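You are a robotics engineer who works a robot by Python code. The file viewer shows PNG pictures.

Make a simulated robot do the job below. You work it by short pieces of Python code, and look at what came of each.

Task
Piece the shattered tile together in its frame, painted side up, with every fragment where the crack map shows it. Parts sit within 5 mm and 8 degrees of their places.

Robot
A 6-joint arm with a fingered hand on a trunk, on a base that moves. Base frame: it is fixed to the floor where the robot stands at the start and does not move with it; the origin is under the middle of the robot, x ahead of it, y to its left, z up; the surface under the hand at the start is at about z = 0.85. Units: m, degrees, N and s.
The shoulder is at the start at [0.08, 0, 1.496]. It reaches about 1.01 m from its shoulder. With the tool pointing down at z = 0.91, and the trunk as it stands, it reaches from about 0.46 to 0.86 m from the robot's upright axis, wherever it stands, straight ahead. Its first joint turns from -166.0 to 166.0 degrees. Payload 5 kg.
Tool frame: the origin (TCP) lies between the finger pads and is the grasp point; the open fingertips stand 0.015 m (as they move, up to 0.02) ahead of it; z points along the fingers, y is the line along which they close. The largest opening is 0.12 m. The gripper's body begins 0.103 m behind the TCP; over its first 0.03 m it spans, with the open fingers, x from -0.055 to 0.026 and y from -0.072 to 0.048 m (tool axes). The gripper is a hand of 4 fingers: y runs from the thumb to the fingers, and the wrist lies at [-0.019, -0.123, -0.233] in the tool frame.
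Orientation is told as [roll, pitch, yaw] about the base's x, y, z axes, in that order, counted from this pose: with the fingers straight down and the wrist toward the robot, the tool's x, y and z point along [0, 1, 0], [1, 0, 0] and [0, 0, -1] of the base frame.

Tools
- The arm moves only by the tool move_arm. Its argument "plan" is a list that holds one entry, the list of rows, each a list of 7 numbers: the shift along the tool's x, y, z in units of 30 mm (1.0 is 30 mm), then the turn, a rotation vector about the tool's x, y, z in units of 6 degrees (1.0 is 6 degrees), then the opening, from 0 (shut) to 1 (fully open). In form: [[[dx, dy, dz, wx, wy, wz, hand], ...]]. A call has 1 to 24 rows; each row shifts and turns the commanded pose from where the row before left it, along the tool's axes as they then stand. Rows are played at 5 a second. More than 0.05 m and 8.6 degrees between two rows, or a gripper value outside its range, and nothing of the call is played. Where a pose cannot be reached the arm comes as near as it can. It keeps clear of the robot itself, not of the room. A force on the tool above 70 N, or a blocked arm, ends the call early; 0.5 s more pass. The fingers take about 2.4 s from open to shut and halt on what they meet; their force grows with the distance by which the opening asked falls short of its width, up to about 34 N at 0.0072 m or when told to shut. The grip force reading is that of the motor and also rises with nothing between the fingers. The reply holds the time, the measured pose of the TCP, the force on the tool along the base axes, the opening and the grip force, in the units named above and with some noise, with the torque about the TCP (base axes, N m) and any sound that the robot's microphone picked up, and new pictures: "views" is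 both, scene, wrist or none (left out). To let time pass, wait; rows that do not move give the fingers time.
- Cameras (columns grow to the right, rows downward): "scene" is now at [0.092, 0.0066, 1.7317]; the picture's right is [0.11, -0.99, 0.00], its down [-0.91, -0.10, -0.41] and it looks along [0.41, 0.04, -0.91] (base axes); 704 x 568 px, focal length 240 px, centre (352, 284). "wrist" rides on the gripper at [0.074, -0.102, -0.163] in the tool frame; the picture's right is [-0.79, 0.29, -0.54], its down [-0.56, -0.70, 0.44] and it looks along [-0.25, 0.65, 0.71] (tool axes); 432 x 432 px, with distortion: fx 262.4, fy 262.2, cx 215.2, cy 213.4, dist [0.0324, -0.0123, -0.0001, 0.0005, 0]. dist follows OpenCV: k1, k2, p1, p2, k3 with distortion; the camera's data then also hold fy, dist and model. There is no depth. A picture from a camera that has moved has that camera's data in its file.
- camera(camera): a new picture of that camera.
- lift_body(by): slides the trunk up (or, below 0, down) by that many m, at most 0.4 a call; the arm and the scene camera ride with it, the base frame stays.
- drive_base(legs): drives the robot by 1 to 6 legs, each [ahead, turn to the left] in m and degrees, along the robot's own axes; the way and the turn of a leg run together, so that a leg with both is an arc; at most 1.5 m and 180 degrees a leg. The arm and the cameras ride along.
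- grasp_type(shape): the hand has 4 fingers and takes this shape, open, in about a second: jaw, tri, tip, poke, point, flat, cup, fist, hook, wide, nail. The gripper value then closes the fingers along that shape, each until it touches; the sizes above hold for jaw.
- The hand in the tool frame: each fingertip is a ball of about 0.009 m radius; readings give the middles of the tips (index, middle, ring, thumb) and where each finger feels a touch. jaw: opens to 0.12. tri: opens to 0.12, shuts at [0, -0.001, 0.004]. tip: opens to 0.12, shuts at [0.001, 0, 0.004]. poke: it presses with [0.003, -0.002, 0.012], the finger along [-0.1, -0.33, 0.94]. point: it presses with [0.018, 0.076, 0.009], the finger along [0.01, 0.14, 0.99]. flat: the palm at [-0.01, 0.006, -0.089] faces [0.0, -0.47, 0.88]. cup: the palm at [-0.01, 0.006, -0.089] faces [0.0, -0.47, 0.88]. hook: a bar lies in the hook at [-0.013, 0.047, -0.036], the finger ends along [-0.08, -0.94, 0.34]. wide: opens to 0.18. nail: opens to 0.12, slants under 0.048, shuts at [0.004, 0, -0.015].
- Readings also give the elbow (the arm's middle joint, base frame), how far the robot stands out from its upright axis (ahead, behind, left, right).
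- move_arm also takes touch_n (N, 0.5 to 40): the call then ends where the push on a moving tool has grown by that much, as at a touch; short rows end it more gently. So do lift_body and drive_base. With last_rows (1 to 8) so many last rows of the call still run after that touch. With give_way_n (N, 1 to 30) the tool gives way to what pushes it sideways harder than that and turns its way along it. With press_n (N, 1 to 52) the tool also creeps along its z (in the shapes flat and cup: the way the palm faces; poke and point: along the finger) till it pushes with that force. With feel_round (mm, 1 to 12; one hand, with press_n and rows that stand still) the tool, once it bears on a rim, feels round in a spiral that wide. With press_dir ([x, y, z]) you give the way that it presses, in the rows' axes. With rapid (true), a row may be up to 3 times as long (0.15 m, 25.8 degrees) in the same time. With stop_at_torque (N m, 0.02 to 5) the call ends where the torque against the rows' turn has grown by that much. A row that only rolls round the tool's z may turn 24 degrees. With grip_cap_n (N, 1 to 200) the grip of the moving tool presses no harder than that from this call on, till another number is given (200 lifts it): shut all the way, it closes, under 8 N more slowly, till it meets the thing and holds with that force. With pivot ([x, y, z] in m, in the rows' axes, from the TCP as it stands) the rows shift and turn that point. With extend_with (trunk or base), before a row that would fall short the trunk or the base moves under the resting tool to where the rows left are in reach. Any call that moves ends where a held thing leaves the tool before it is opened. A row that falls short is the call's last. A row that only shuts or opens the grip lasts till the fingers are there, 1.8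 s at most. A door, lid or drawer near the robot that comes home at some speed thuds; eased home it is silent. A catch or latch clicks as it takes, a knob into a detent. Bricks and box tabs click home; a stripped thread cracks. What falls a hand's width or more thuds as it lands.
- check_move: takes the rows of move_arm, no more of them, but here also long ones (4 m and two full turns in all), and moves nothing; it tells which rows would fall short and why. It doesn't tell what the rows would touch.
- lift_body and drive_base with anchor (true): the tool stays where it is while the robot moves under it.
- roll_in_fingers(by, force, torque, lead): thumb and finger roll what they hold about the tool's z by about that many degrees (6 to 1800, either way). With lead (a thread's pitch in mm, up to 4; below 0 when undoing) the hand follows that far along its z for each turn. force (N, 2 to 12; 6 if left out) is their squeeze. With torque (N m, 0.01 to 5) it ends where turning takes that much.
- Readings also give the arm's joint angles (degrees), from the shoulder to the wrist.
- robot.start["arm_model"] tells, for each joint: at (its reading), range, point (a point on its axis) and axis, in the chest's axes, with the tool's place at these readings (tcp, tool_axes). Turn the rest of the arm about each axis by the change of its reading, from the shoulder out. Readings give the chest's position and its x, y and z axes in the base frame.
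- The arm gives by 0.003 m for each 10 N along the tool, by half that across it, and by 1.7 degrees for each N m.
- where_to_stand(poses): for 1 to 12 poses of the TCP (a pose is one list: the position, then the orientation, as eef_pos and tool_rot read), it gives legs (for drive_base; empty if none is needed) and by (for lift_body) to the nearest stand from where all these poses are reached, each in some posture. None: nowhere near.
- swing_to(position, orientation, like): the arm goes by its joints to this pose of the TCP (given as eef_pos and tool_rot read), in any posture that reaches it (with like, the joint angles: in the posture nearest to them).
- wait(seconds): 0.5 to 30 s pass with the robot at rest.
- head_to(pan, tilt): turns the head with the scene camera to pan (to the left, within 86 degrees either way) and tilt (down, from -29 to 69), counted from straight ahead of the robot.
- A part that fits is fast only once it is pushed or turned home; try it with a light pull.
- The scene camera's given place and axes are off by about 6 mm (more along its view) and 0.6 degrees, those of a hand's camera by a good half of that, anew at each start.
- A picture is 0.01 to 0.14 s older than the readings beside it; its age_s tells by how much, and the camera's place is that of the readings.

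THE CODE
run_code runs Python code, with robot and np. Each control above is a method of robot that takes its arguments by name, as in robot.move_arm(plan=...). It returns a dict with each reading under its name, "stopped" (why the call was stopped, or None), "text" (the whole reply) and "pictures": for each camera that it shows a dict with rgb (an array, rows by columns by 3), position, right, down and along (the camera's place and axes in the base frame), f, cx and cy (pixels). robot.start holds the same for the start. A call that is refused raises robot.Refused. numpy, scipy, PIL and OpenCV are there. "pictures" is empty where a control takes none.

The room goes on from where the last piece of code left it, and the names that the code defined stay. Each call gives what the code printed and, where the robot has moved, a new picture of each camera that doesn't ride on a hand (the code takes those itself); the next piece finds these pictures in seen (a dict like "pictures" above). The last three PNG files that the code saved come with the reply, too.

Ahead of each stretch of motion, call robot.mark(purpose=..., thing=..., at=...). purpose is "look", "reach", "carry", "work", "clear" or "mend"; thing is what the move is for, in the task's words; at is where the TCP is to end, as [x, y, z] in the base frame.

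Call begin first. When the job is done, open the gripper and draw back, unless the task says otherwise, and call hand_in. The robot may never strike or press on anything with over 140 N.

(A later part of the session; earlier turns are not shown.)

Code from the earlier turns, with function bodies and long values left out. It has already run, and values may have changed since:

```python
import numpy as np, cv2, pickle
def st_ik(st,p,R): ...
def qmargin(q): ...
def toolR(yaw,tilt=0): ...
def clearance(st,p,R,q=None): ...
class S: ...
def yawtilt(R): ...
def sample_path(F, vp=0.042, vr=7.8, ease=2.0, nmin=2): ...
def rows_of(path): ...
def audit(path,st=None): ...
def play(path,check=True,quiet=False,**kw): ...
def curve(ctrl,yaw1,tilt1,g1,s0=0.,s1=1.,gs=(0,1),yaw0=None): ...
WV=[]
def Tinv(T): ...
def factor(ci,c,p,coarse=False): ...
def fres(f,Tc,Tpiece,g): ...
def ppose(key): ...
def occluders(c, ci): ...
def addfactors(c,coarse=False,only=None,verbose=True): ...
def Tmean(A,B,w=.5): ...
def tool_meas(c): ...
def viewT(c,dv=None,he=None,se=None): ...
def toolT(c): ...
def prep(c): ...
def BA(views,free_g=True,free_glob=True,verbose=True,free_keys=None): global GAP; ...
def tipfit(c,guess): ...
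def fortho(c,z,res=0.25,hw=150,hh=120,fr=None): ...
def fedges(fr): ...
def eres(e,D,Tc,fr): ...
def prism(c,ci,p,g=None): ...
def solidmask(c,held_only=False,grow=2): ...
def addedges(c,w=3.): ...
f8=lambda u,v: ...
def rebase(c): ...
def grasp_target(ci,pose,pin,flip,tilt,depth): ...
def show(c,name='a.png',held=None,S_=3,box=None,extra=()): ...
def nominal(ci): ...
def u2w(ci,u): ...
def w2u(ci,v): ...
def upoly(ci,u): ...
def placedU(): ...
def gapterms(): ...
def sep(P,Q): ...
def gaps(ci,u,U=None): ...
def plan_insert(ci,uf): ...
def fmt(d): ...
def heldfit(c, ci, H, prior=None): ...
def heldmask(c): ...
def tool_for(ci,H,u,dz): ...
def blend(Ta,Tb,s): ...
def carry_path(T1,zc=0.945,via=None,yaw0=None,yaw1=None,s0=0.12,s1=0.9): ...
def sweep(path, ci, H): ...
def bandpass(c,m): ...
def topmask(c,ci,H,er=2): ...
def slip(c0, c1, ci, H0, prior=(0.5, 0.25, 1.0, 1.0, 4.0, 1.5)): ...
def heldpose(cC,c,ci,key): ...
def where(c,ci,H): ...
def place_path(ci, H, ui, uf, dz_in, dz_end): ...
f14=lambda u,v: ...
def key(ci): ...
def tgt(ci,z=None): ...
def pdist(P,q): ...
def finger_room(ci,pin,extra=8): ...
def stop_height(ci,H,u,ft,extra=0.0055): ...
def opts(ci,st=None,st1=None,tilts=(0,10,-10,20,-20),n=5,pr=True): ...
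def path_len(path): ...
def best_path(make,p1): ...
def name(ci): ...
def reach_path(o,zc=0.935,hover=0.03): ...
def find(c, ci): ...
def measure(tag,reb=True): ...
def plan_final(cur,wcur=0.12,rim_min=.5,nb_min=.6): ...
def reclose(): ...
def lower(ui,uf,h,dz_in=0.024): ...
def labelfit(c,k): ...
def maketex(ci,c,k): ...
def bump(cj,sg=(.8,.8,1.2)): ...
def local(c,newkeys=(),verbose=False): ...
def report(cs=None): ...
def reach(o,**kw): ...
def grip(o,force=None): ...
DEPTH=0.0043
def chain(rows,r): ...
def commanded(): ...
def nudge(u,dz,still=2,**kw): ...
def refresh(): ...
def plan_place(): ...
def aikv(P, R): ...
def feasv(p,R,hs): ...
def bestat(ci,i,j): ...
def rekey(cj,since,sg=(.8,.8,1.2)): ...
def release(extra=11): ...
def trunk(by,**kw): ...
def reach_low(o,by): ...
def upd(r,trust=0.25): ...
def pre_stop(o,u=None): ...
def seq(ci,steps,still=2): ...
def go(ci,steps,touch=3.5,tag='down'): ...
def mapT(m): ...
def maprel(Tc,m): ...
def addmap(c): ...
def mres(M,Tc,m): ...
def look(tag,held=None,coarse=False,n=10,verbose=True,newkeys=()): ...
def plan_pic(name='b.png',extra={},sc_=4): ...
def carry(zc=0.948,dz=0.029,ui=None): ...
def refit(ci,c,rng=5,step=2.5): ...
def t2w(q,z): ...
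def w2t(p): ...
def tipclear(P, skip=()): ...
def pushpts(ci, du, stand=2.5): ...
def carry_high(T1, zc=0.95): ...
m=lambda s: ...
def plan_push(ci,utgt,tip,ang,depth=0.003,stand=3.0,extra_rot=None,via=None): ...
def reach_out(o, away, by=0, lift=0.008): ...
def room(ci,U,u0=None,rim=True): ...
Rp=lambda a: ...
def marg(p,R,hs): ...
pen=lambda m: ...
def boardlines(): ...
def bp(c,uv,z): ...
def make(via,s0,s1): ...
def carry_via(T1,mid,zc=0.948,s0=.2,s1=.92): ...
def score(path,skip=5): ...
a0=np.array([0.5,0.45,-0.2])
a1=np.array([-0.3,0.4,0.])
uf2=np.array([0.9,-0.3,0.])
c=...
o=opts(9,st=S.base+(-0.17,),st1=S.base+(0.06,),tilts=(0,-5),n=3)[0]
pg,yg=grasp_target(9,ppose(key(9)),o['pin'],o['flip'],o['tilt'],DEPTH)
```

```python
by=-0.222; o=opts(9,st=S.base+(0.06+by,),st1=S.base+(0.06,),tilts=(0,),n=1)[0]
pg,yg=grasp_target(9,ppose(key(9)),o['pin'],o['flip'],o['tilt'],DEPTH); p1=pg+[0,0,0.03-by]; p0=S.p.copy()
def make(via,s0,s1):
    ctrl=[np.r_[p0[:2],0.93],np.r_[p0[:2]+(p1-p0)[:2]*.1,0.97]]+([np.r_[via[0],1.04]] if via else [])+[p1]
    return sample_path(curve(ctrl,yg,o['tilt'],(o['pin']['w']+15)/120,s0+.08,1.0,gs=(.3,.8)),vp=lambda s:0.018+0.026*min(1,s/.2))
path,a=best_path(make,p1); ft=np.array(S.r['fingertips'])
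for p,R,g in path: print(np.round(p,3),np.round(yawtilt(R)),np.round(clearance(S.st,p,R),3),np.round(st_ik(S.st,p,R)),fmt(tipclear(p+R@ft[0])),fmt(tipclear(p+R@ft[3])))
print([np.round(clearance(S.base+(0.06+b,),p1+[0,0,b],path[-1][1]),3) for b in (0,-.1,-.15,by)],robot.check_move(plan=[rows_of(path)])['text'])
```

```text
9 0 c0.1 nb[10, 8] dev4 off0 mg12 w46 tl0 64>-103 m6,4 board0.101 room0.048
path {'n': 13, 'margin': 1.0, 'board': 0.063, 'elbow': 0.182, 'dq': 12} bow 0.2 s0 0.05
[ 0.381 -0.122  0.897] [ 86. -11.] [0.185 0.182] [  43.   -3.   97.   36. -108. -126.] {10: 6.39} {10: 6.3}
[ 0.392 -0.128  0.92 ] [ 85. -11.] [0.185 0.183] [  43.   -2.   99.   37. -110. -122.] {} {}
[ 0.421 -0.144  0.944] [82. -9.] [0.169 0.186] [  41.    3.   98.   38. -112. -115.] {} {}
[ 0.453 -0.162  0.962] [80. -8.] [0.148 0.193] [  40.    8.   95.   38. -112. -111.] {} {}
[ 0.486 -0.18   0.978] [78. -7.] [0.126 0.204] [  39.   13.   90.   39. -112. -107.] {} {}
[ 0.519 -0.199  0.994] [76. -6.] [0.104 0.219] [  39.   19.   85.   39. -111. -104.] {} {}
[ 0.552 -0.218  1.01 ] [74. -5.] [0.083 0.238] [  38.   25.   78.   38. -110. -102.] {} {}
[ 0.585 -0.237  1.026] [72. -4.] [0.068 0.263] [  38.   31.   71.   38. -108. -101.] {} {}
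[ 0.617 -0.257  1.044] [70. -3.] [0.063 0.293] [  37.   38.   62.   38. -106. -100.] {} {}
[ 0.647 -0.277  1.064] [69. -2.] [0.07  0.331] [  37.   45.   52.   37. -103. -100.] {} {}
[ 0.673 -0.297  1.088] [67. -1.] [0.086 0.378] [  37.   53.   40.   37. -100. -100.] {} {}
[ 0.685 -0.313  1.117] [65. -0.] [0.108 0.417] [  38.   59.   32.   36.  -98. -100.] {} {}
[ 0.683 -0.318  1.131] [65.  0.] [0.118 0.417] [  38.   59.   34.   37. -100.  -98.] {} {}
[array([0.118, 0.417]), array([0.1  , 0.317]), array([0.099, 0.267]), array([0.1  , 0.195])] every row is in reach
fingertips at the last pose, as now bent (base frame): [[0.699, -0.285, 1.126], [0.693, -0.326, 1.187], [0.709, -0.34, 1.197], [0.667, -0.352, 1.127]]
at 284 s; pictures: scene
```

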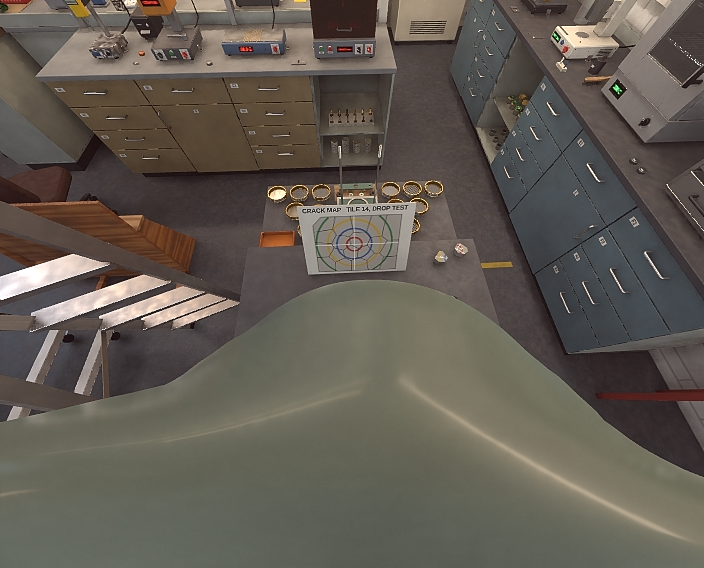

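```python
ctrl=[np.r_[p0[:2],0.925],np.r_[p0[:2],0.935],np.r_[p0[:2]+(p1-p0)[:2]*.35,0.955],np.r_[0.70,-0.31,1.03],p1]
path=sample_path(curve(ctrl,yg,o['tilt'],(o['pin']['w']+15)/120,0.13,1.0,gs=(.3,.8)),vp=lambda s:0.018+0.026*min(1,s/.2)); a=audit(path); print(a,[np.round(p,3) for p,R,g in path[:3]])
assert a['margin']>-1 and a['board']>0.04
robot.mark(purpose='reach',thing=name(9),at=pg.tolist()); r=play(path,quiet=True); assert not r['stopped']
r=trunk(by); assert not r['stopped']
c=look('hover9',newkeys=[key(9)],n=20); print('rebase',rebase(c),find(c,9)); show(c)
```

```text
{'n': 13, 'margin': 2.2, 'board': 0.066, 'elbow': 0.182, 'dq': 11} [array([ 0.381, -0.121,  0.897]), array([ 0.392, -0.128,  0.921]), array([ 0.423, -0.148,  0.939])]
{'t': 289.8, 'eef_pos': [0.6841, -0.3167, 0.9085], 'tool_rot': [0.0, -0.3, 64.8], 'contact_force': [-0.3, 0.2, -0.7], 'moment': [0.0, -0.02, -0.02], 'finger_gap': 0.0596, 'finger_force': 0.0, 'joint angles': [37.8, 60.5, 0.0, 31.5, 36.7, -99.2, -98.9]} 
stand [ 0.0071  0.0005  0.     -0.162 ] [-0.613, 0.227]
  8: d(0.0,0.0,-0.0) e5 f1.0  9: d(-0.0,0.0,0.0) e7 f1.0
chi med 7.0 [(18, 120, (13, 'placed6')), (18, 123, (16, 'placed6')), (16, 120, (18, 'placed13')), (16, 120, (16, 'placed5'))]
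view 124 dv [-0.42 -0.87 -0.32 -0.01  0.02 -0.09] sd [0.13 0.1  0.22] edges [] map 0
rebase (array([ 1.2,  0. , -0.5]), array([0.1 , 0.01, 0.17])) True
at 290 s; pictures: scene, a.png
```

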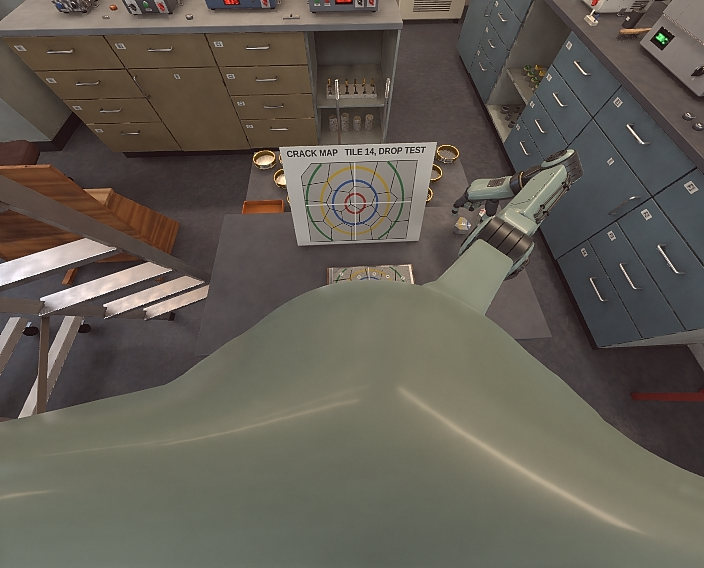

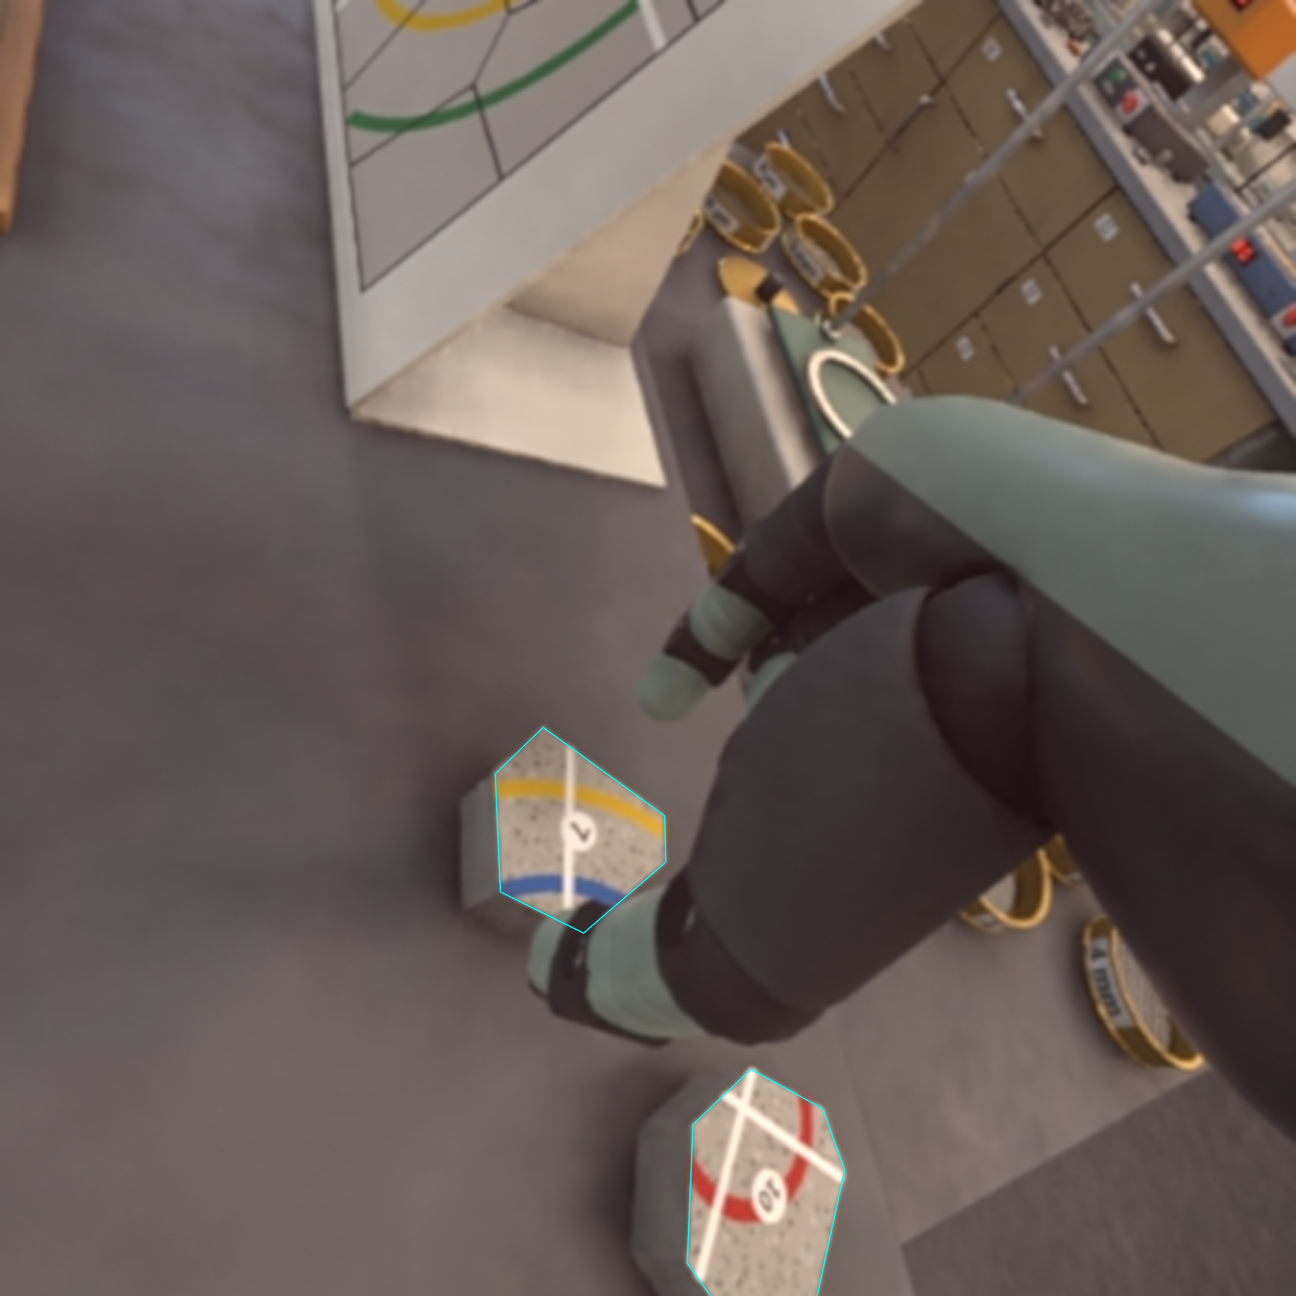

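```python
c=grip(o,force=14); show(c,held=S.H)
ft=np.array(S.r['fingertips']); Hi=Tinv(S.H); dep=[(Hi@np.r_[f,1])[2]*1000 for f in (ft[0],ft[3])]; print('tip depth',np.round(dep,1))
ui=room(9,placedU())[0]; T1=tool_for(9,S.H,ui,0.029)
sv=(S.p.copy(),S.st); S.p=S.p+[0,0,-by]; S.st=S.base+(0.06,)
try:
    path,a=carry_high(T1); print(sweep(path,9,S.H))
    for p,R,g in path: print(np.round(p,3),np.round(yawtilt(R)),np.round(clearance(S.st,p,R),3),np.round(st_ik(S.st,p,R)))
finally: S.p,S.st=sv
```

```text
texture 1.04
grasp error mm [-0.7  0.6 -1.8]
{'t': 292.9, 'eef_pos': [0.6821, -0.3176, 0.8776], 'tool_rot': [0.1, -0.2, 64.8], 'contact_force': [-0.4, -0.4, 0.1], 'moment': [-0.02, -0.03, 0.0], 'finger_gap': 0.0406, 'finger_force': 14.2, 'joint angles': [37.9, 62.2, 0.0, 22.9, 36.2, -93.7, -103.1]} 
    mean force: [0.01, -0.14, 0.23]
    touch: [[0.0001, 0.0216, 0.0052], -, -, [-0.0002, -0.0238, 0.004]]
    joints allow a turn about the tool's z of: [200.0, 0.0]
closure {'d': array([ 0.13,  0.12,  0.  , -0.21, -0.  ,  0.  ]), 'sd': array([0.04, 0.04, 0.05, 0.11, 0.02, 0.02]), 'e': 4.6, 'frac': np.float64(0.84)} w 46.2 top z in tool -1.2
tip depth [-6.5 -5.3]
path {'n': 26, 'margin': 1.4, 'board': 0.073, 'elbow': 0.182, 'dq': 14} bow 0.12 s0 0.05
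0.005
[ 0.68  -0.312  1.096] [62.  0.] [0.103 0.399] [ 38.  57.  34.  37. -97. -98.]
[ 0.673 -0.3    1.088] [55.  0.] [0.095 0.352] [ 38.  49.  48.  38. -98. -88.]
[ 0.662 -0.287  1.08 ] [48.  0.] [0.087 0.315] [ 38.  42.  60.  37. -97. -79.]
[ 0.651 -0.275  1.073] [40.  0.] [0.081 0.286] [ 38.  36.  69.  36. -96. -71.]
[ 0.64  -0.263  1.066] [33.  0.] [0.077 0.262] [ 37.  31.  78.  35. -94. -63.]
[ 0.628 -0.252  1.06 ] [25.  0.] [0.074 0.243] [ 36.  26.  85.  32. -91. -55.]
[ 0.616 -0.241  1.054] [18.  0.] [0.073 0.227] [ 36.  22.  91.  29. -89. -48.]
[ 0.604 -0.231  1.048] [10.  0.] [0.073 0.214] [ 34.  17.  97.  25. -86. -40.]
[ 0.592 -0.221  1.043] [3. 0.] [0.076 0.204] [ 33.  13. 101.  21. -84. -32.]
[ 0.58  -0.211  1.037] [-5.  0.] [0.079 0.196] [ 31.  10. 105.  16. -81. -24.]
[ 0.568 -0.201  1.032] [-12.   0.] [0.084 0.19 ] [ 29.   6. 109.  10. -79. -15.]
[ 0.556 -0.192  1.026] [-20.   0.] [0.09  0.187] [ 26.   3. 112.   4. -78.  -6.]
[ 0.544 -0.183  1.021] [-27.   0.] [0.097 0.184] [ 23.   1. 114.  -2. -77.   4.]
[ 0.532 -0.174  1.016] [-35.   0.] [0.105 0.183] [ 20.  -2. 115.  -9. -78.  14.]
[ 0.52  -0.165  1.011] [-42.   0.] [0.114 0.182] [ 17.  -3. 116. -15. -79.  24.]
[ 0.509 -0.157  1.006] [-50.   0.] [0.124 0.182] [ 13.  -5. 117. -21. -81.  34.]
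[ 0.497 -0.148  1.001] [-57.   0.] [0.135 0.182] [ 10.  -5. 117. -26. -85.  44.]
[ 0.485 -0.14   0.995] [-65.   0.] [0.146 0.182] [  7.  -6. 116. -31. -89.  53.]
[ 0.474 -0.132  0.99 ] [-72.   0.] [0.156 0.182] [  4.  -6. 115. -34. -93.  62.]
[ 0.463 -0.124  0.985] [-80.   0.] [0.15  0.182] [  1.  -5. 114. -37. -98.  70.]
[ 0.452 -0.117  0.979] [-87.   0.] [0.145 0.182] [  -1.   -5.  112.  -38. -103.   78.]
[ 0.44  -0.109  0.972] [-95.   0.] [0.141 0.182] [  -2.   -4.  111.  -39. -107.   86.]
[ 0.428 -0.101  0.965] [-102.    0.] [0.138 0.182] [  -4.   -4.  109.  -39. -112.   94.]
[ 0.404 -0.084  0.945] [-104.    0.] [0.148 0.182] [  -7.   -7.  109.  -37. -112.  100.]
[ 0.394 -0.078  0.922] [-104.    0.] [0.146 0.183] [  -8.   -9.  106.  -37. -109.  103.]
[ 0.393 -0.078  0.916] [-104.    0.] [0.143 0.183] [  -8.   -9.  105.  -36. -108.  104.]
at 293 s; pictures: scene, a.png
```

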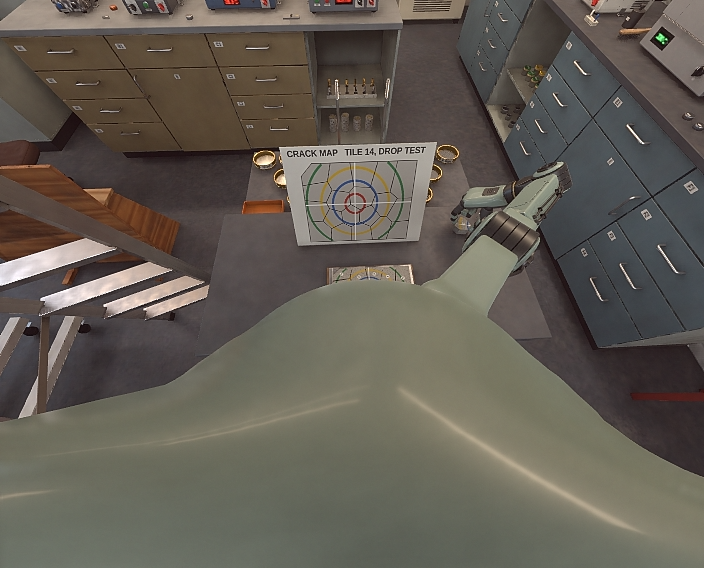

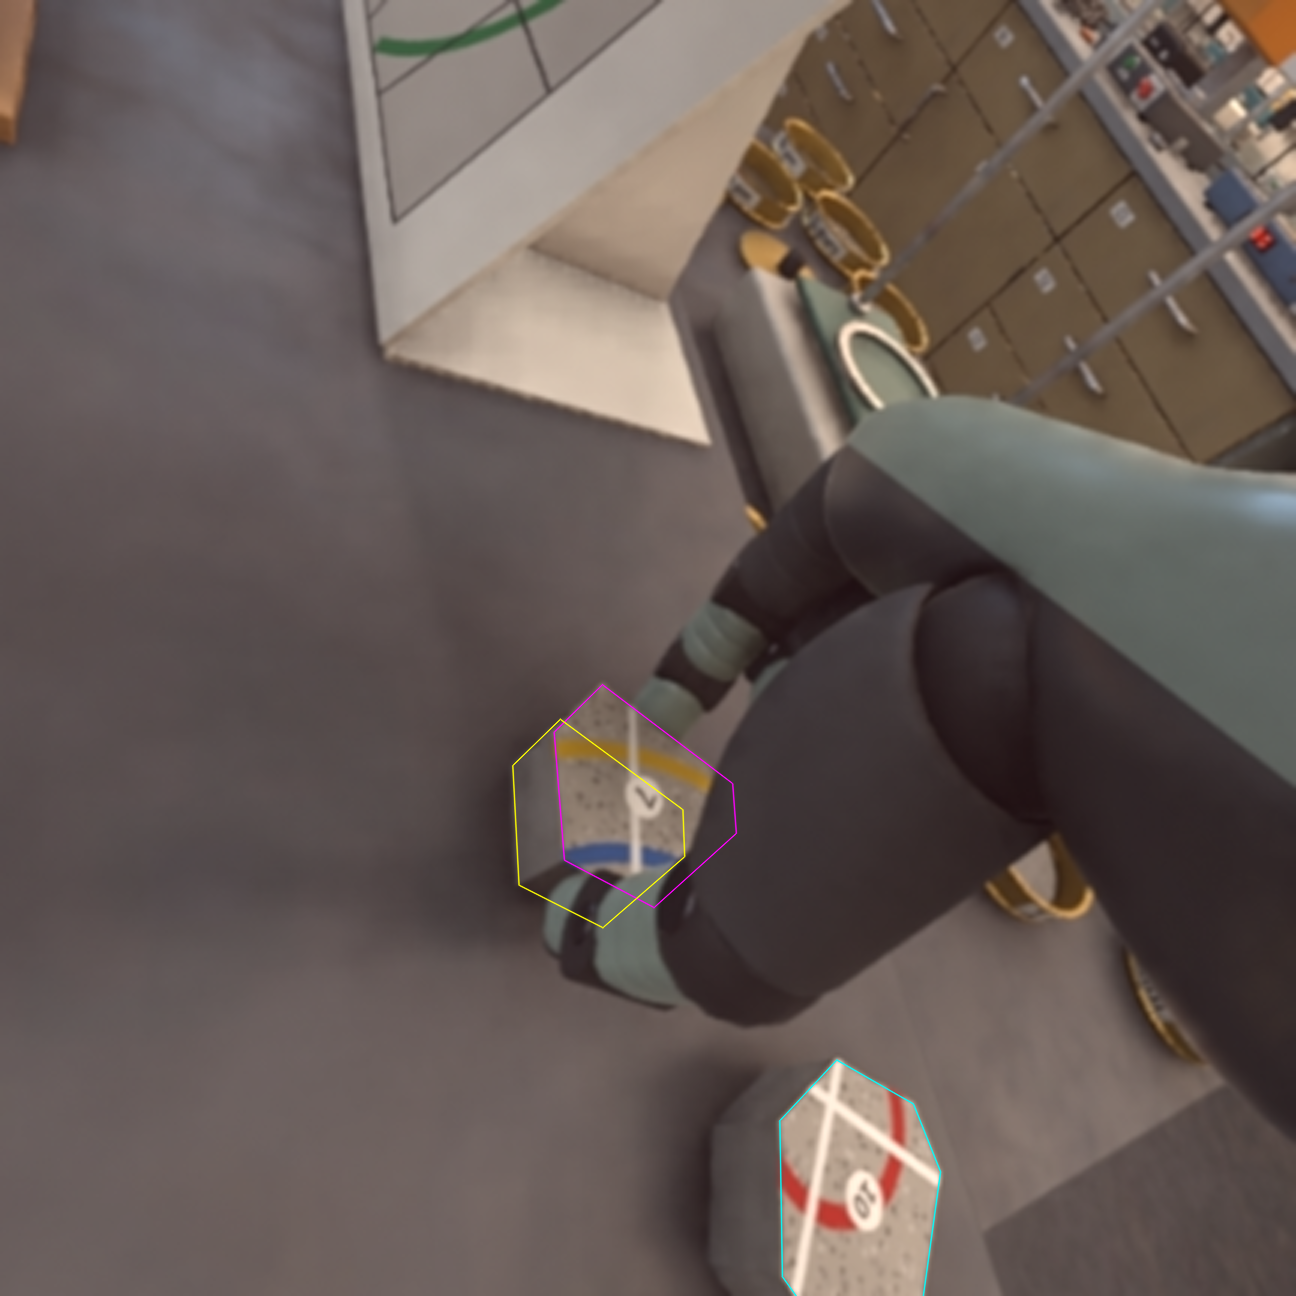

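```python
robot.mark(purpose='carry',thing=name(9),at=tool_for(9,S.H,np.zeros(3),0)[:3,3].tolist())
r=trunk(-by); assert not r['stopped'] and r['finger_gap']>0.035
path,a=carry_high(T1); assert a['margin']>0 and sweep(path,9,S.H)>0.0035
r=play(path+[path[-1]]*2); assert not r['stopped']
c=measure('hoverplace9'); refresh(); ui,uf,h=plan_place(); show(c,held=S.H); report([4,5,10,14,15]); print(room(9,placedU()))
```

```text
{'t': 296.5, 'eef_pos': [0.6843, -0.3164, 1.099], 'tool_rot': [0.1, -0.2, 64.8], 'contact_force': [0.8, 0.2, -1.1], 'moment': [0.02, 0.04, 0.01], 'finger_gap': 0.0406, 'finger_force': 14.7, 'joint angles': [37.8, 61.9, 0.0, 23.7, 36.2, -94.1, -102.7]} 
    touch: [[0.0009, 0.0235, 0.0047], -, -, [0.0002, -0.0233, 0.0035]]
stand [0.0071 0.0005 0.     0.06  ] [-0.835, 0.005]
path {'n': 26, 'margin': 1.4, 'board': 0.073, 'elbow': 0.182, 'dq': 14} bow 0.12 s0 0.05
{'t': 303.1, 'eef_pos': [0.3907, -0.0776, 0.9151], 'tool_rot': [0.1, -0.4, -103.9], 'contact_force': [-0.3, 0.1, -1.3], 'moment': [0.0, 0.0, -0.02], 'finger_gap': 0.0393, 'finger_force': 13.5, 'joint angles': [-8.3, -8.4, 0.0, 105.2, -36.4, -108.7, 103.9]} 
    mean force: [-0.39, 0.15, -1.44]
    touch: [[0.0009, 0.0226, 0.0044], -, -, [0.0, -0.0234, 0.0041]]
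    joints allow a turn about the tool's z of: [10.0, -20.0]
  2: d(0.0,0.0,-0.1) e5 f0.3  3: d(-0.0,-0.0,-0.0) e4 f1.0  4: d(0.0,-0.0,0.0) e5 f1.0  5: d(-0.0,0.0,0.0) e4 f0.9  7: d(0.0,0.0,0.1) e4 f0.3  13: d(-0.0,-0.0,0.2) e4 f0.9  18: d(0.0,0.0,0.1) e5 f0.6  19: d(0.0,-0.0,0.0) e4 f0.4
chi med 7.5 [(29, 127, (13, 'placed6')), (20, 127, (3, 'placed5')), (18, 120, (13, 'placed6')), (18, 123, (16, 'placed6'))]
view 127 dv [ 1.13  0.76 -0.18  0.01 -0.02 -0.43] sd [0.02 0.03 0.08] edges [7] map 0
slip {'d': array([-0.01,  0.4 ,  1.02,  0.07,  0.03, -0.65]), 'sd': array([0.12, 0.17, 0.25, 0.18, 0.27, 0.11]), 'ncc': 0.983}
rebase (array([-1.2, -0.8, -0.2]), array([0.05, 0.07, 0.27]))
held u [ 1.03 -1.98  0.44] bottom [ 0.99 -1.99] dz 27.7 tilt [0.08 0.04] {4: 4.22, 5: 3.8, 10: 0.6, 14: 1.32, 15: 0.05}
zp-zt 9.09 top z in tool -1.2 rebase (array([-0.,  0.,  0.]), array([-0.  , -0.  , -0.01]))
held u [ 1.01 -2.    0.43] bottom [ 0.97 -2.01] dz 27.7 tilt [0.08 0.04] {4: 4.23, 5: 3.8, 10: 0.58, 14: 1.32, 15: 0.03}
final [ 1.39  0.02 -0.25] {4: 2.41, 5: 2.11, 10: 1.17, 14: 3.07, 15: 2.05} later gaps [1.41 2.21] | insert [ 0.15  0.3  -0.44] {4: 2.05, 5: 2.66, 10: 2.33, 14: 2.31, 15: 2.25} | stop 0.0153 10
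  cell 4 u [ 0.22  0.92 -0.55] sd [0.08 0.08 0.09] {3: 0.69, 5: 2.39, 'T': 0.72}
  cell 5 u [ 1.41  0.87 -0.17] sd [0.09 0.1  0.08] {4: 2.39, 10: 2.91, 'R': 0.21, 'T': 0.84}
  cell 10 u [ 0.86 -0.65  0.  ] sd [0.13 0.1  0.1 ] {5: 2.91, 15: 1.63, 16: 0.89, 'R': 0.87}
  cell 14 u [-0.03 -0.89 -0.44] sd [0.1  0.09 0.22] {13: 1.49, 15: 1.54, 19: 0.56}
  cell 15 u [ 0.57 -0.6   0.09] sd [0.1  0.1  0.11] {10: 1.63, 14: 1.54, 16: 0.85, 19: 0.49, 'B': 1.13}
(array([ 0.2 ,  0.21, -0.44]), {4: 2.15, 5: 2.7, 10: 2.25, 14: 2.29, 15: 2.16})
at 303 s; pictures: scene, a.png
```

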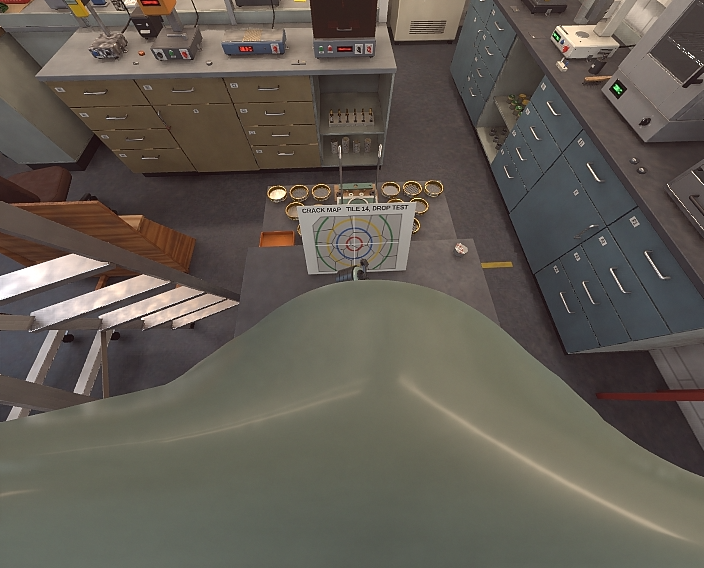

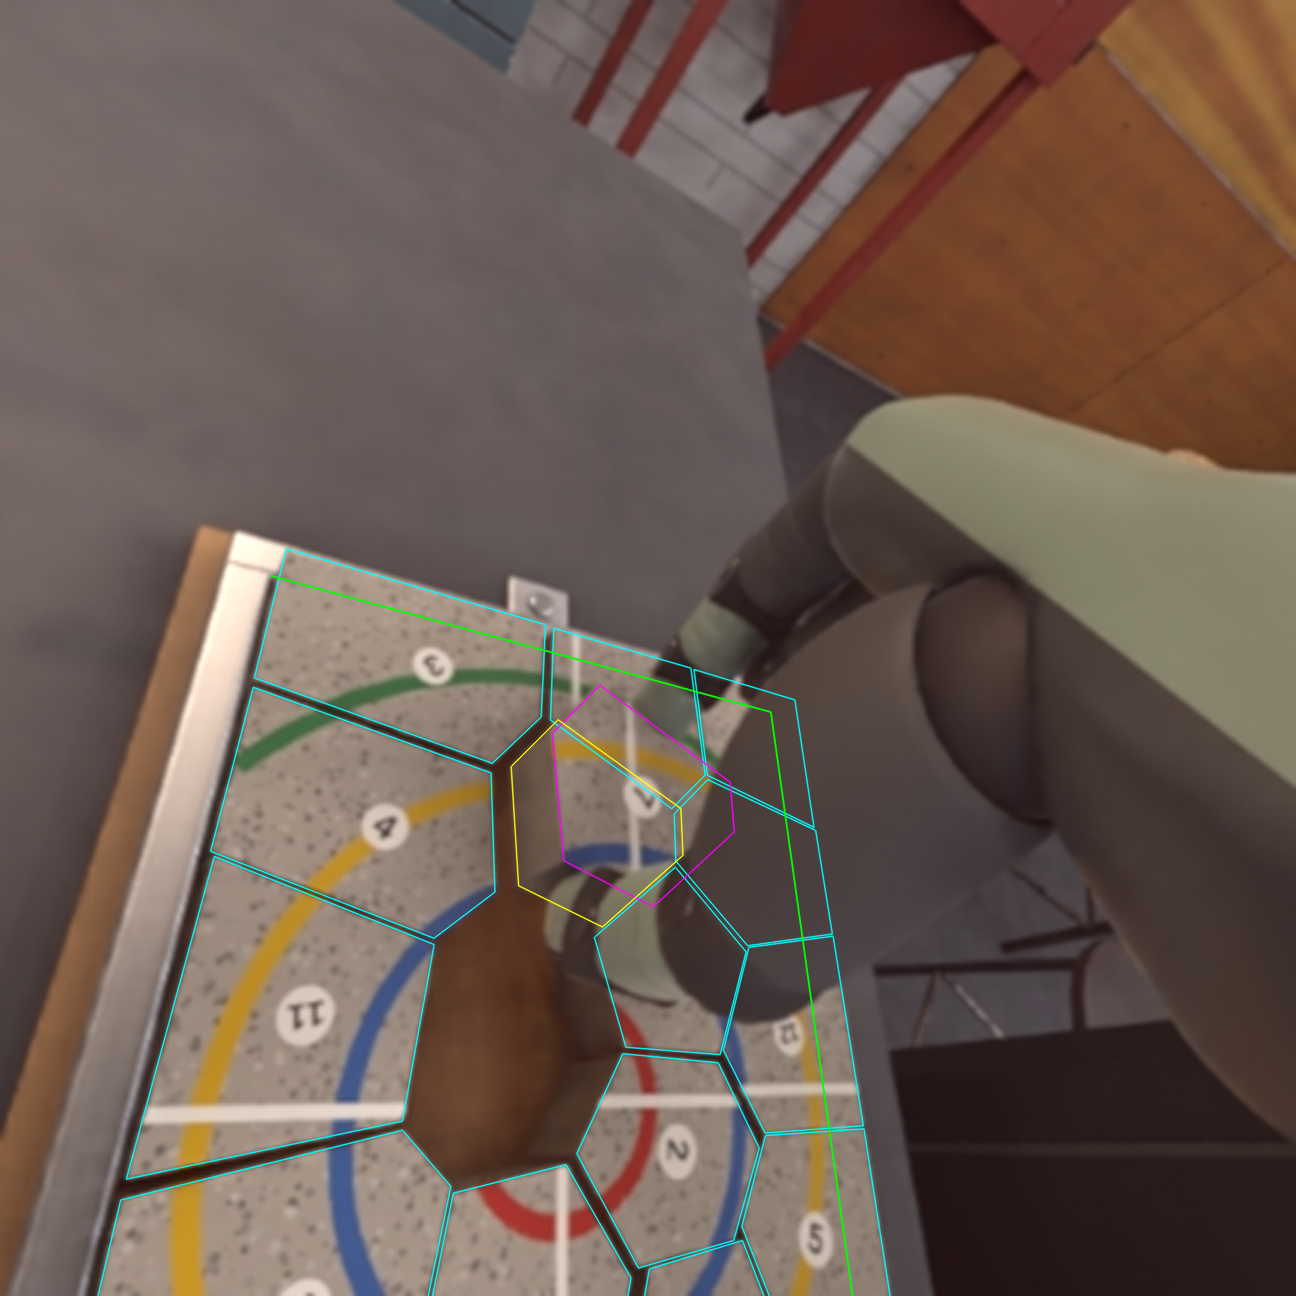

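```python
uc=np.array([0.25,0.2,-0.4]); c=nudge(uc,0.0262,still=1); show(c,held=S.H)
```

```text
{'t': 303.6, 'eef_pos': [0.394, -0.0785, 0.913], 'tool_rot': [0.2, -0.8, -104.3], 'contact_force': [0.8, -0.2, -0.8], 'moment': [0.0, 0.02, -0.02], 'finger_gap': 0.0393, 'finger_force': 13.5, 'joint angles': [-8.5, -7.8, 0.0, 104.1, -36.7, -108.8, 104.8]} 
    touch: [[0.0015, 0.0229, 0.0053], -, -, [0.0003, -0.0239, 0.0045]]
    joints allow a turn about the tool's z of: [10.0, -30.0]
  2: d(0.0,-0.0,-0.2) e5 f0.3  3: d(0.0,-0.0,0.1) e4 f1.0  4: d(-0.0,-0.0,-0.0) e5 f0.9  5: d(0.0,0.0,0.0) e4 f0.9  7: d(-0.0,0.0,0.0) e4 f0.3  13: d(-0.0,-0.0,0.0) e4 f0.9  18: d(0.0,0.0,-0.1) e5 f0.6  19: d(-0.0,-0.0,-0.1) e4 f0.4
chi med 6.6 [(21, 128, (3, 'placed5')), (18, 127, (3, 'placed5')), (17, 123, (16, 'placed6')), (17, 127, (13, 'placed6'))]
view 128 dv [-0.    0.44  0.42  0.03  0.07  0.08] sd [0.02 0.02 0.06] edges [7] map 0
slip {'d': array([-0.01,  0.38,  1.  ,  0.11,  0.01, -0.65]), 'sd': array([0.11, 0.17, 0.25, 0.18, 0.27, 0.11]), 'ncc': 0.983}
held u [ 1.19  0.16 -0.52] bottom [1.35 0.14] dz 25.5 tilt [-0.36 -0.01] {4: 2.35, 5: 2.02, 10: 1.18, 14: 3.14, 15: 2.15}
at 304 s; pictures: scene, a.png
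```

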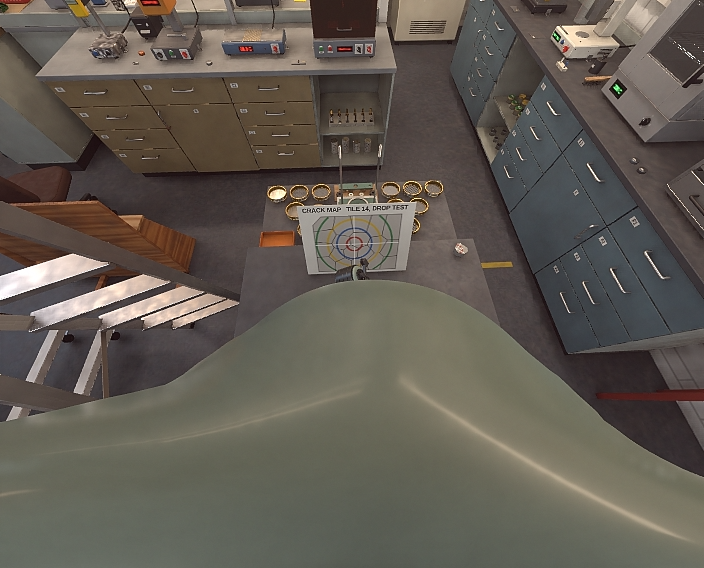

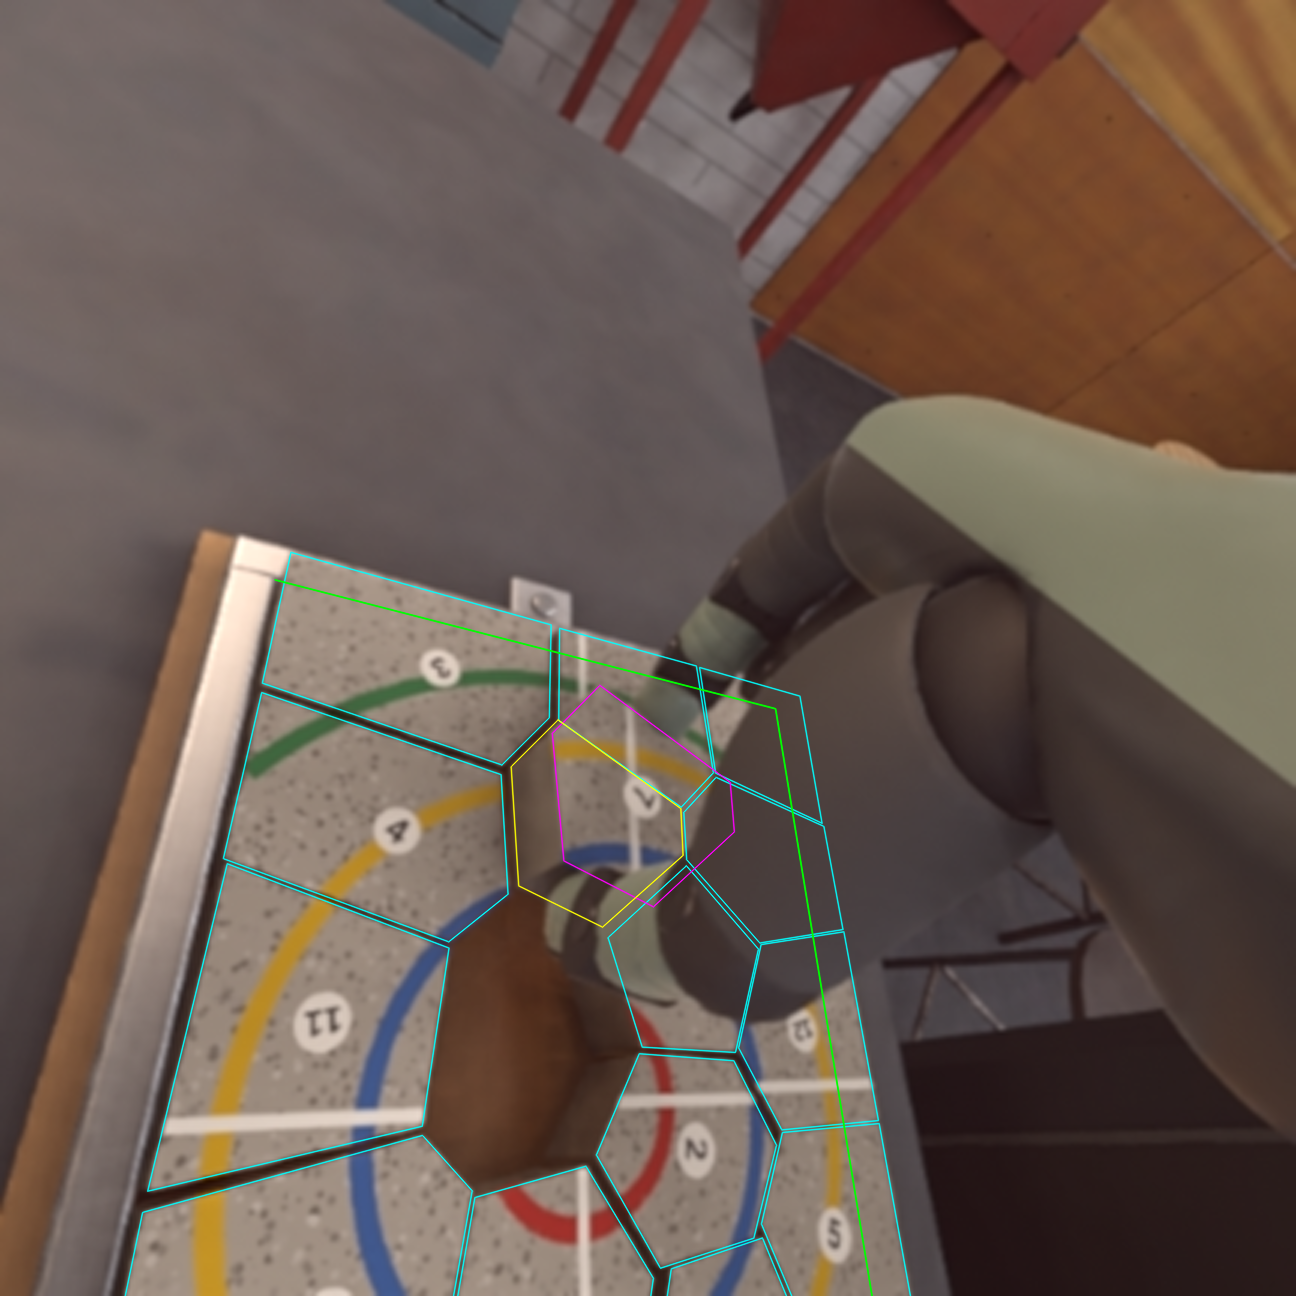

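```python
uc=np.array([0.35,0.2,-0.4])
c=go(9,[(uc,0.0228),(uc+[.1,0,0],0.0195),(uc+[.35,0,0],0.0163)],touch=3); show(c,held=S.H)
```

```text
{'t': 304.8, 'eef_pos': [0.3952, -0.079, 0.9036], 'tool_rot': [0.2, -0.8, -104.3], 'contact_force': [-0.9, -0.7, -0.6], 'moment': [0.02, -0.01, 0.02], 'finger_gap': 0.0394, 'finger_force': 14.0, 'joint angles': [-8.6, -7.7, 0.0, 102.3, -36.4, -107.5, 105.8]} 
    mean force: [-0.74, -0.33, -1.17]
    touch: [[0.0011, 0.0237, 0.0047], -, -, [0.0009, -0.024, 0.0034]]
    joints allow a turn about the tool's z of: [10.0, -30.0]
  2: d(0.0,-0.0,-0.1) e4 f0.3  3: d(0.0,0.0,0.1) e4 f1.0  4: d(0.2,0.0,-0.1) e5 f0.9  5: d(-0.0,-0.0,0.0) e5 f0.9  7: d(-0.0,-0.0,0.0) e4 f0.3  13: d(0.0,0.0,-0.1) e4 f0.9  18: d(-0.0,-0.0,0.1) e5 f0.6  19: d(-0.0,-0.0,0.1) e5 f0.4
chi med 6.5 [(116, 129, (4, 'placed4')), (21, 128, (3, 'placed5')), (20, 129, (3, 'placed5')), (19, 129, (7, 'placed6'))]
view 129 dv [-0.34 -0.3   0.66  0.04 -0.05  0.07] sd [0.02 0.01 0.05] edges [7] map 0
slip {'d': array([ 0.22,  0.63,  1.19,  0.66, -0.71,  0.48]), 'sd': array([0.13, 0.19, 0.28, 0.24, 0.39, 0.14]), 'ncc': 0.961}
held u [ 1.49  1.53 -1.59] bottom [1.29 1.31] dz 15.4 tilt [0.38 0.59] {4: 0.91, 5: 1.03, 10: 1.37, 14: 3.45, 15: 3.16}
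at 305 s; pictures: scene, a.png
```

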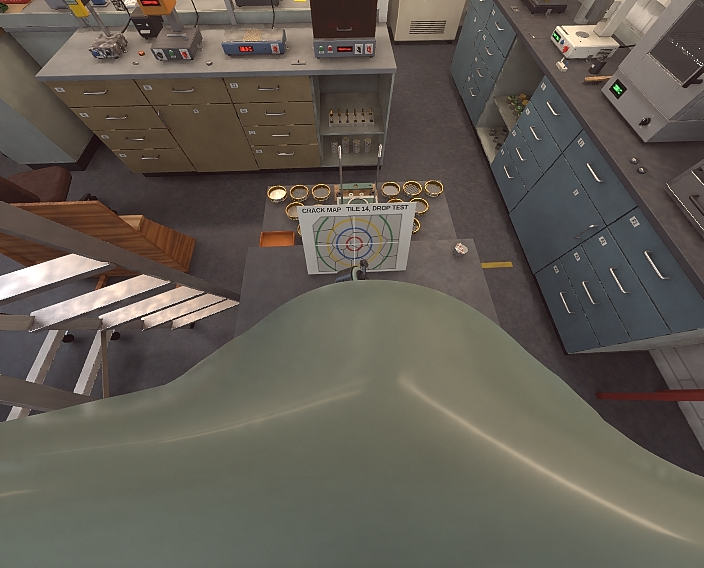

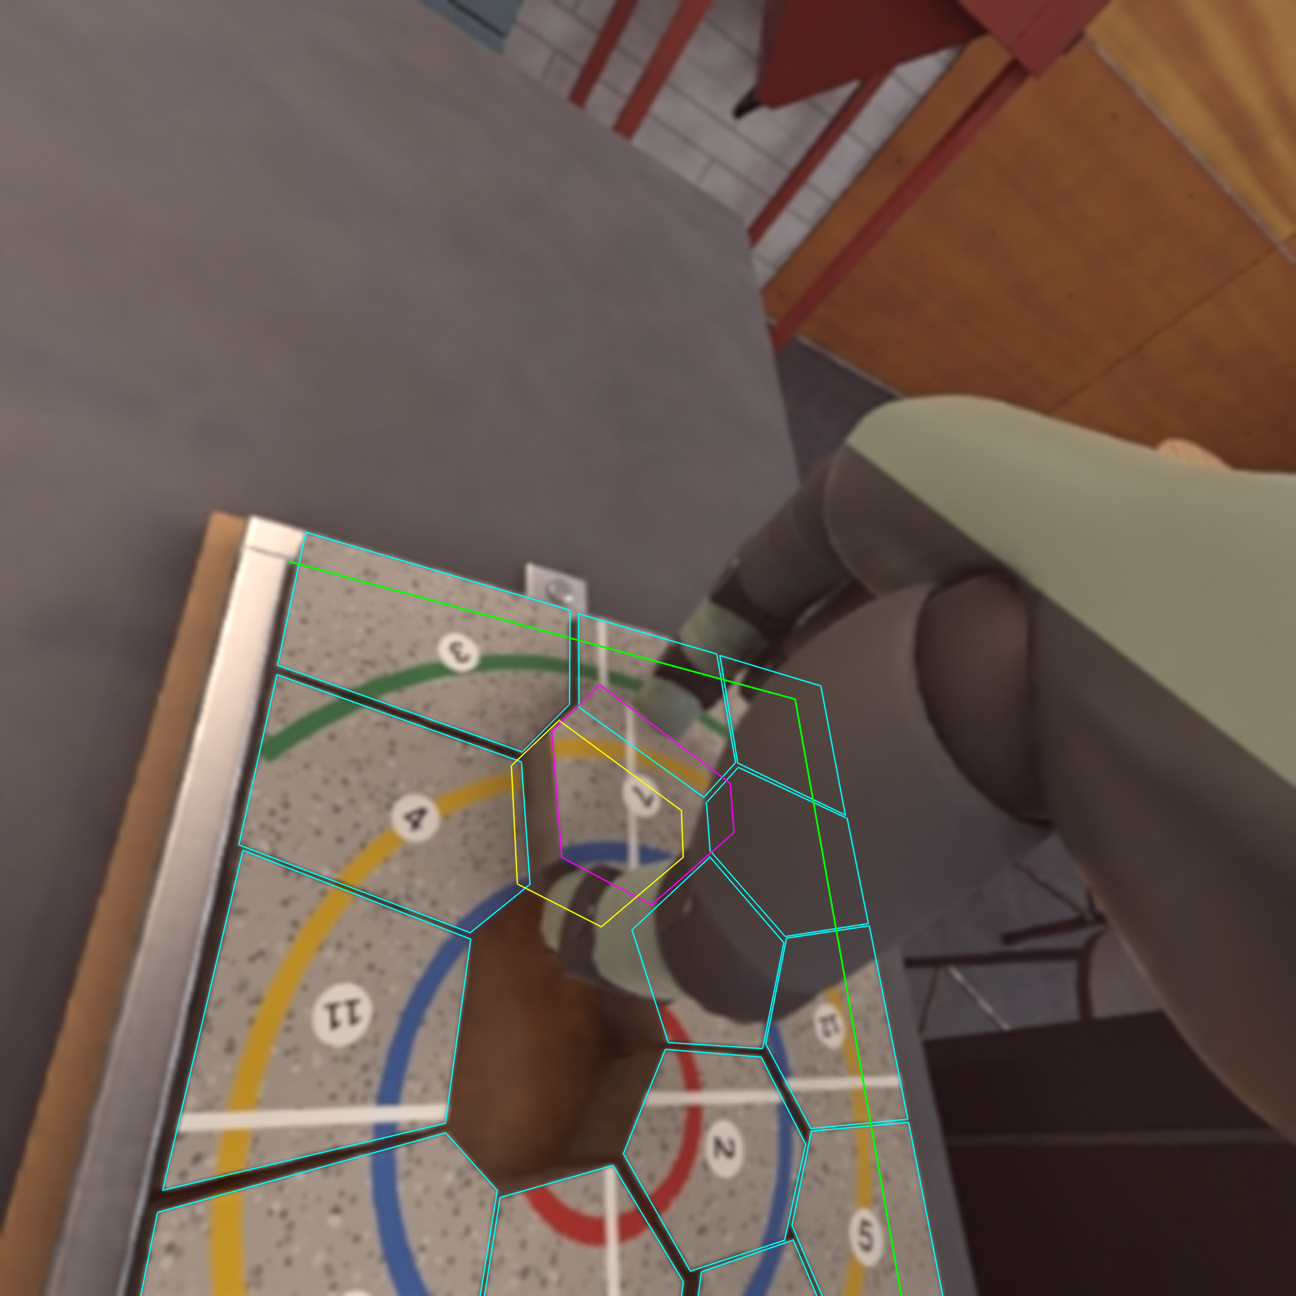

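```python
rekey(4,129,(.4,.4,.5)); c=release()
if key(9) not in c['F']: refit(9,c)
show(c); print(room(8,placedU())); report([2,3,7,13])
```

```text
{'t': 306.5, 'eef_pos': [0.3952, -0.079, 0.9035], 'tool_rot': [0.2, -0.8, -104.3], 'contact_force': [1.2, -0.2, 0.4], 'moment': [-0.03, -0.04, -0.03], 'finger_gap': 0.0578, 'finger_force': 0.0, 'joint angles': [-8.6, -7.7, 0.0, 102.3, -36.4, -107.5, 105.8]} 
    mean force: [-0.19, 0.04, -0.29]
    joints allow a turn about the tool's z of: [10.0, -30.0]
  2: d(0.1,-0.0,-0.1) e4 f0.3  3: d(0.0,0.0,-0.0) e4 f1.0  4: d(-0.0,0.0,0.0) e5 f0.9  5: d(-0.0,-0.0,-0.0) e4 f0.9  7: d(0.0,-0.0,-0.0) e4 f0.3  9: d(0.0,-0.0,-0.0) e4 f0.8  10: d(0.0,-0.0,0.0) e10 f0.4  13: d(0.0,-0.0,0.0) e4 f0.9  18: d(-0.0,-0.0,0.1) e5 f0.6  19: d(0.0,-0.0,0.0) e4 f0.4
chi med 5.8 [(21, 128, (3, 'placed5')), (20, 129, (7, 'placed6')), (20, 129, (3, 'placed5')), (19, 130, (3, 'placed6'))]
view 130 dv [-0.32 -0.3   0.65 -0.   -0.    0.08] sd [0.04 0.02 0.08] edges [7] map 0
fit shift on release [-0.82 -1.93  1.9 ]
  cell 9 u [ 0.67 -0.4   0.31] sd [0.06 0.05 0.1 ] {4: 2.83, 5: 2.83, 10: 1.8, 14: 2.11, 15: 1.68}
  cell 14 u [-0.02 -0.92 -0.45] sd [0.8  0.8  1.22] {9: 2.11, 13: 1.48, 15: 1.54, 19: 0.6}
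  cell 15 u [ 0.57 -0.64  0.08] sd [0.8 0.8 1.2] {9: 1.68, 10: 1.72, 14: 1.54, 16: 0.85, 19: 0.48, 'B': 1.1}
  cell 10 u [ 1.  -0.7  0.1] sd [0.08 0.11 0.18] {5: 3.01, 9: 1.8, 15: 1.72, 16: 0.85, 'R': 0.69}
  cell 5 u [ 1.41  0.93 -0.13] sd [0.06 0.08 0.06] {4: 2.28, 9: 2.83, 10: 3.01, 'R': 0.23, 'T': 0.8}
  cell 4 u [ 0.27  1.17 -0.69] sd [0.05 0.06 0.09] {3: 0.74, 5: 2.28, 9: 2.83, 'T': 0.44}
(array([ 0.33,  0.56, -1.16]), {2: 2.07, 3: 1.63, 4: 1.73, 7: 2.04, 9: 1.7, 13: 1.61, 14: 2.55})
  cell 2 u [-0.24  1.25  0.32] sd [0.07 0.07 0.03] {1: 1.73, 3: 1.63, 6: 2.75, 7: 0.84, 'T': 0.42}
  cell 3 u [ 0.59  0.75 -1.16] sd [0.03 0.04 0.06] {2: 1.63, 4: 0.74, 'T': 0.48}
  cell 7 u [-0.72  1.92  0.44] sd [0.07 0.07 0.04] {2: 0.84, 6: 0.51, 11: 2.39, 12: 3.74, 13: 2.45}
  cell 13 u [-0.23  0.61 -1.45] sd [0.02 0.03 0.07] {7: 2.45, 12: 0.47, 14: 1.48, 18: 0.91, 19: 3.38}
at 307 s; pictures: scene, a.png
```

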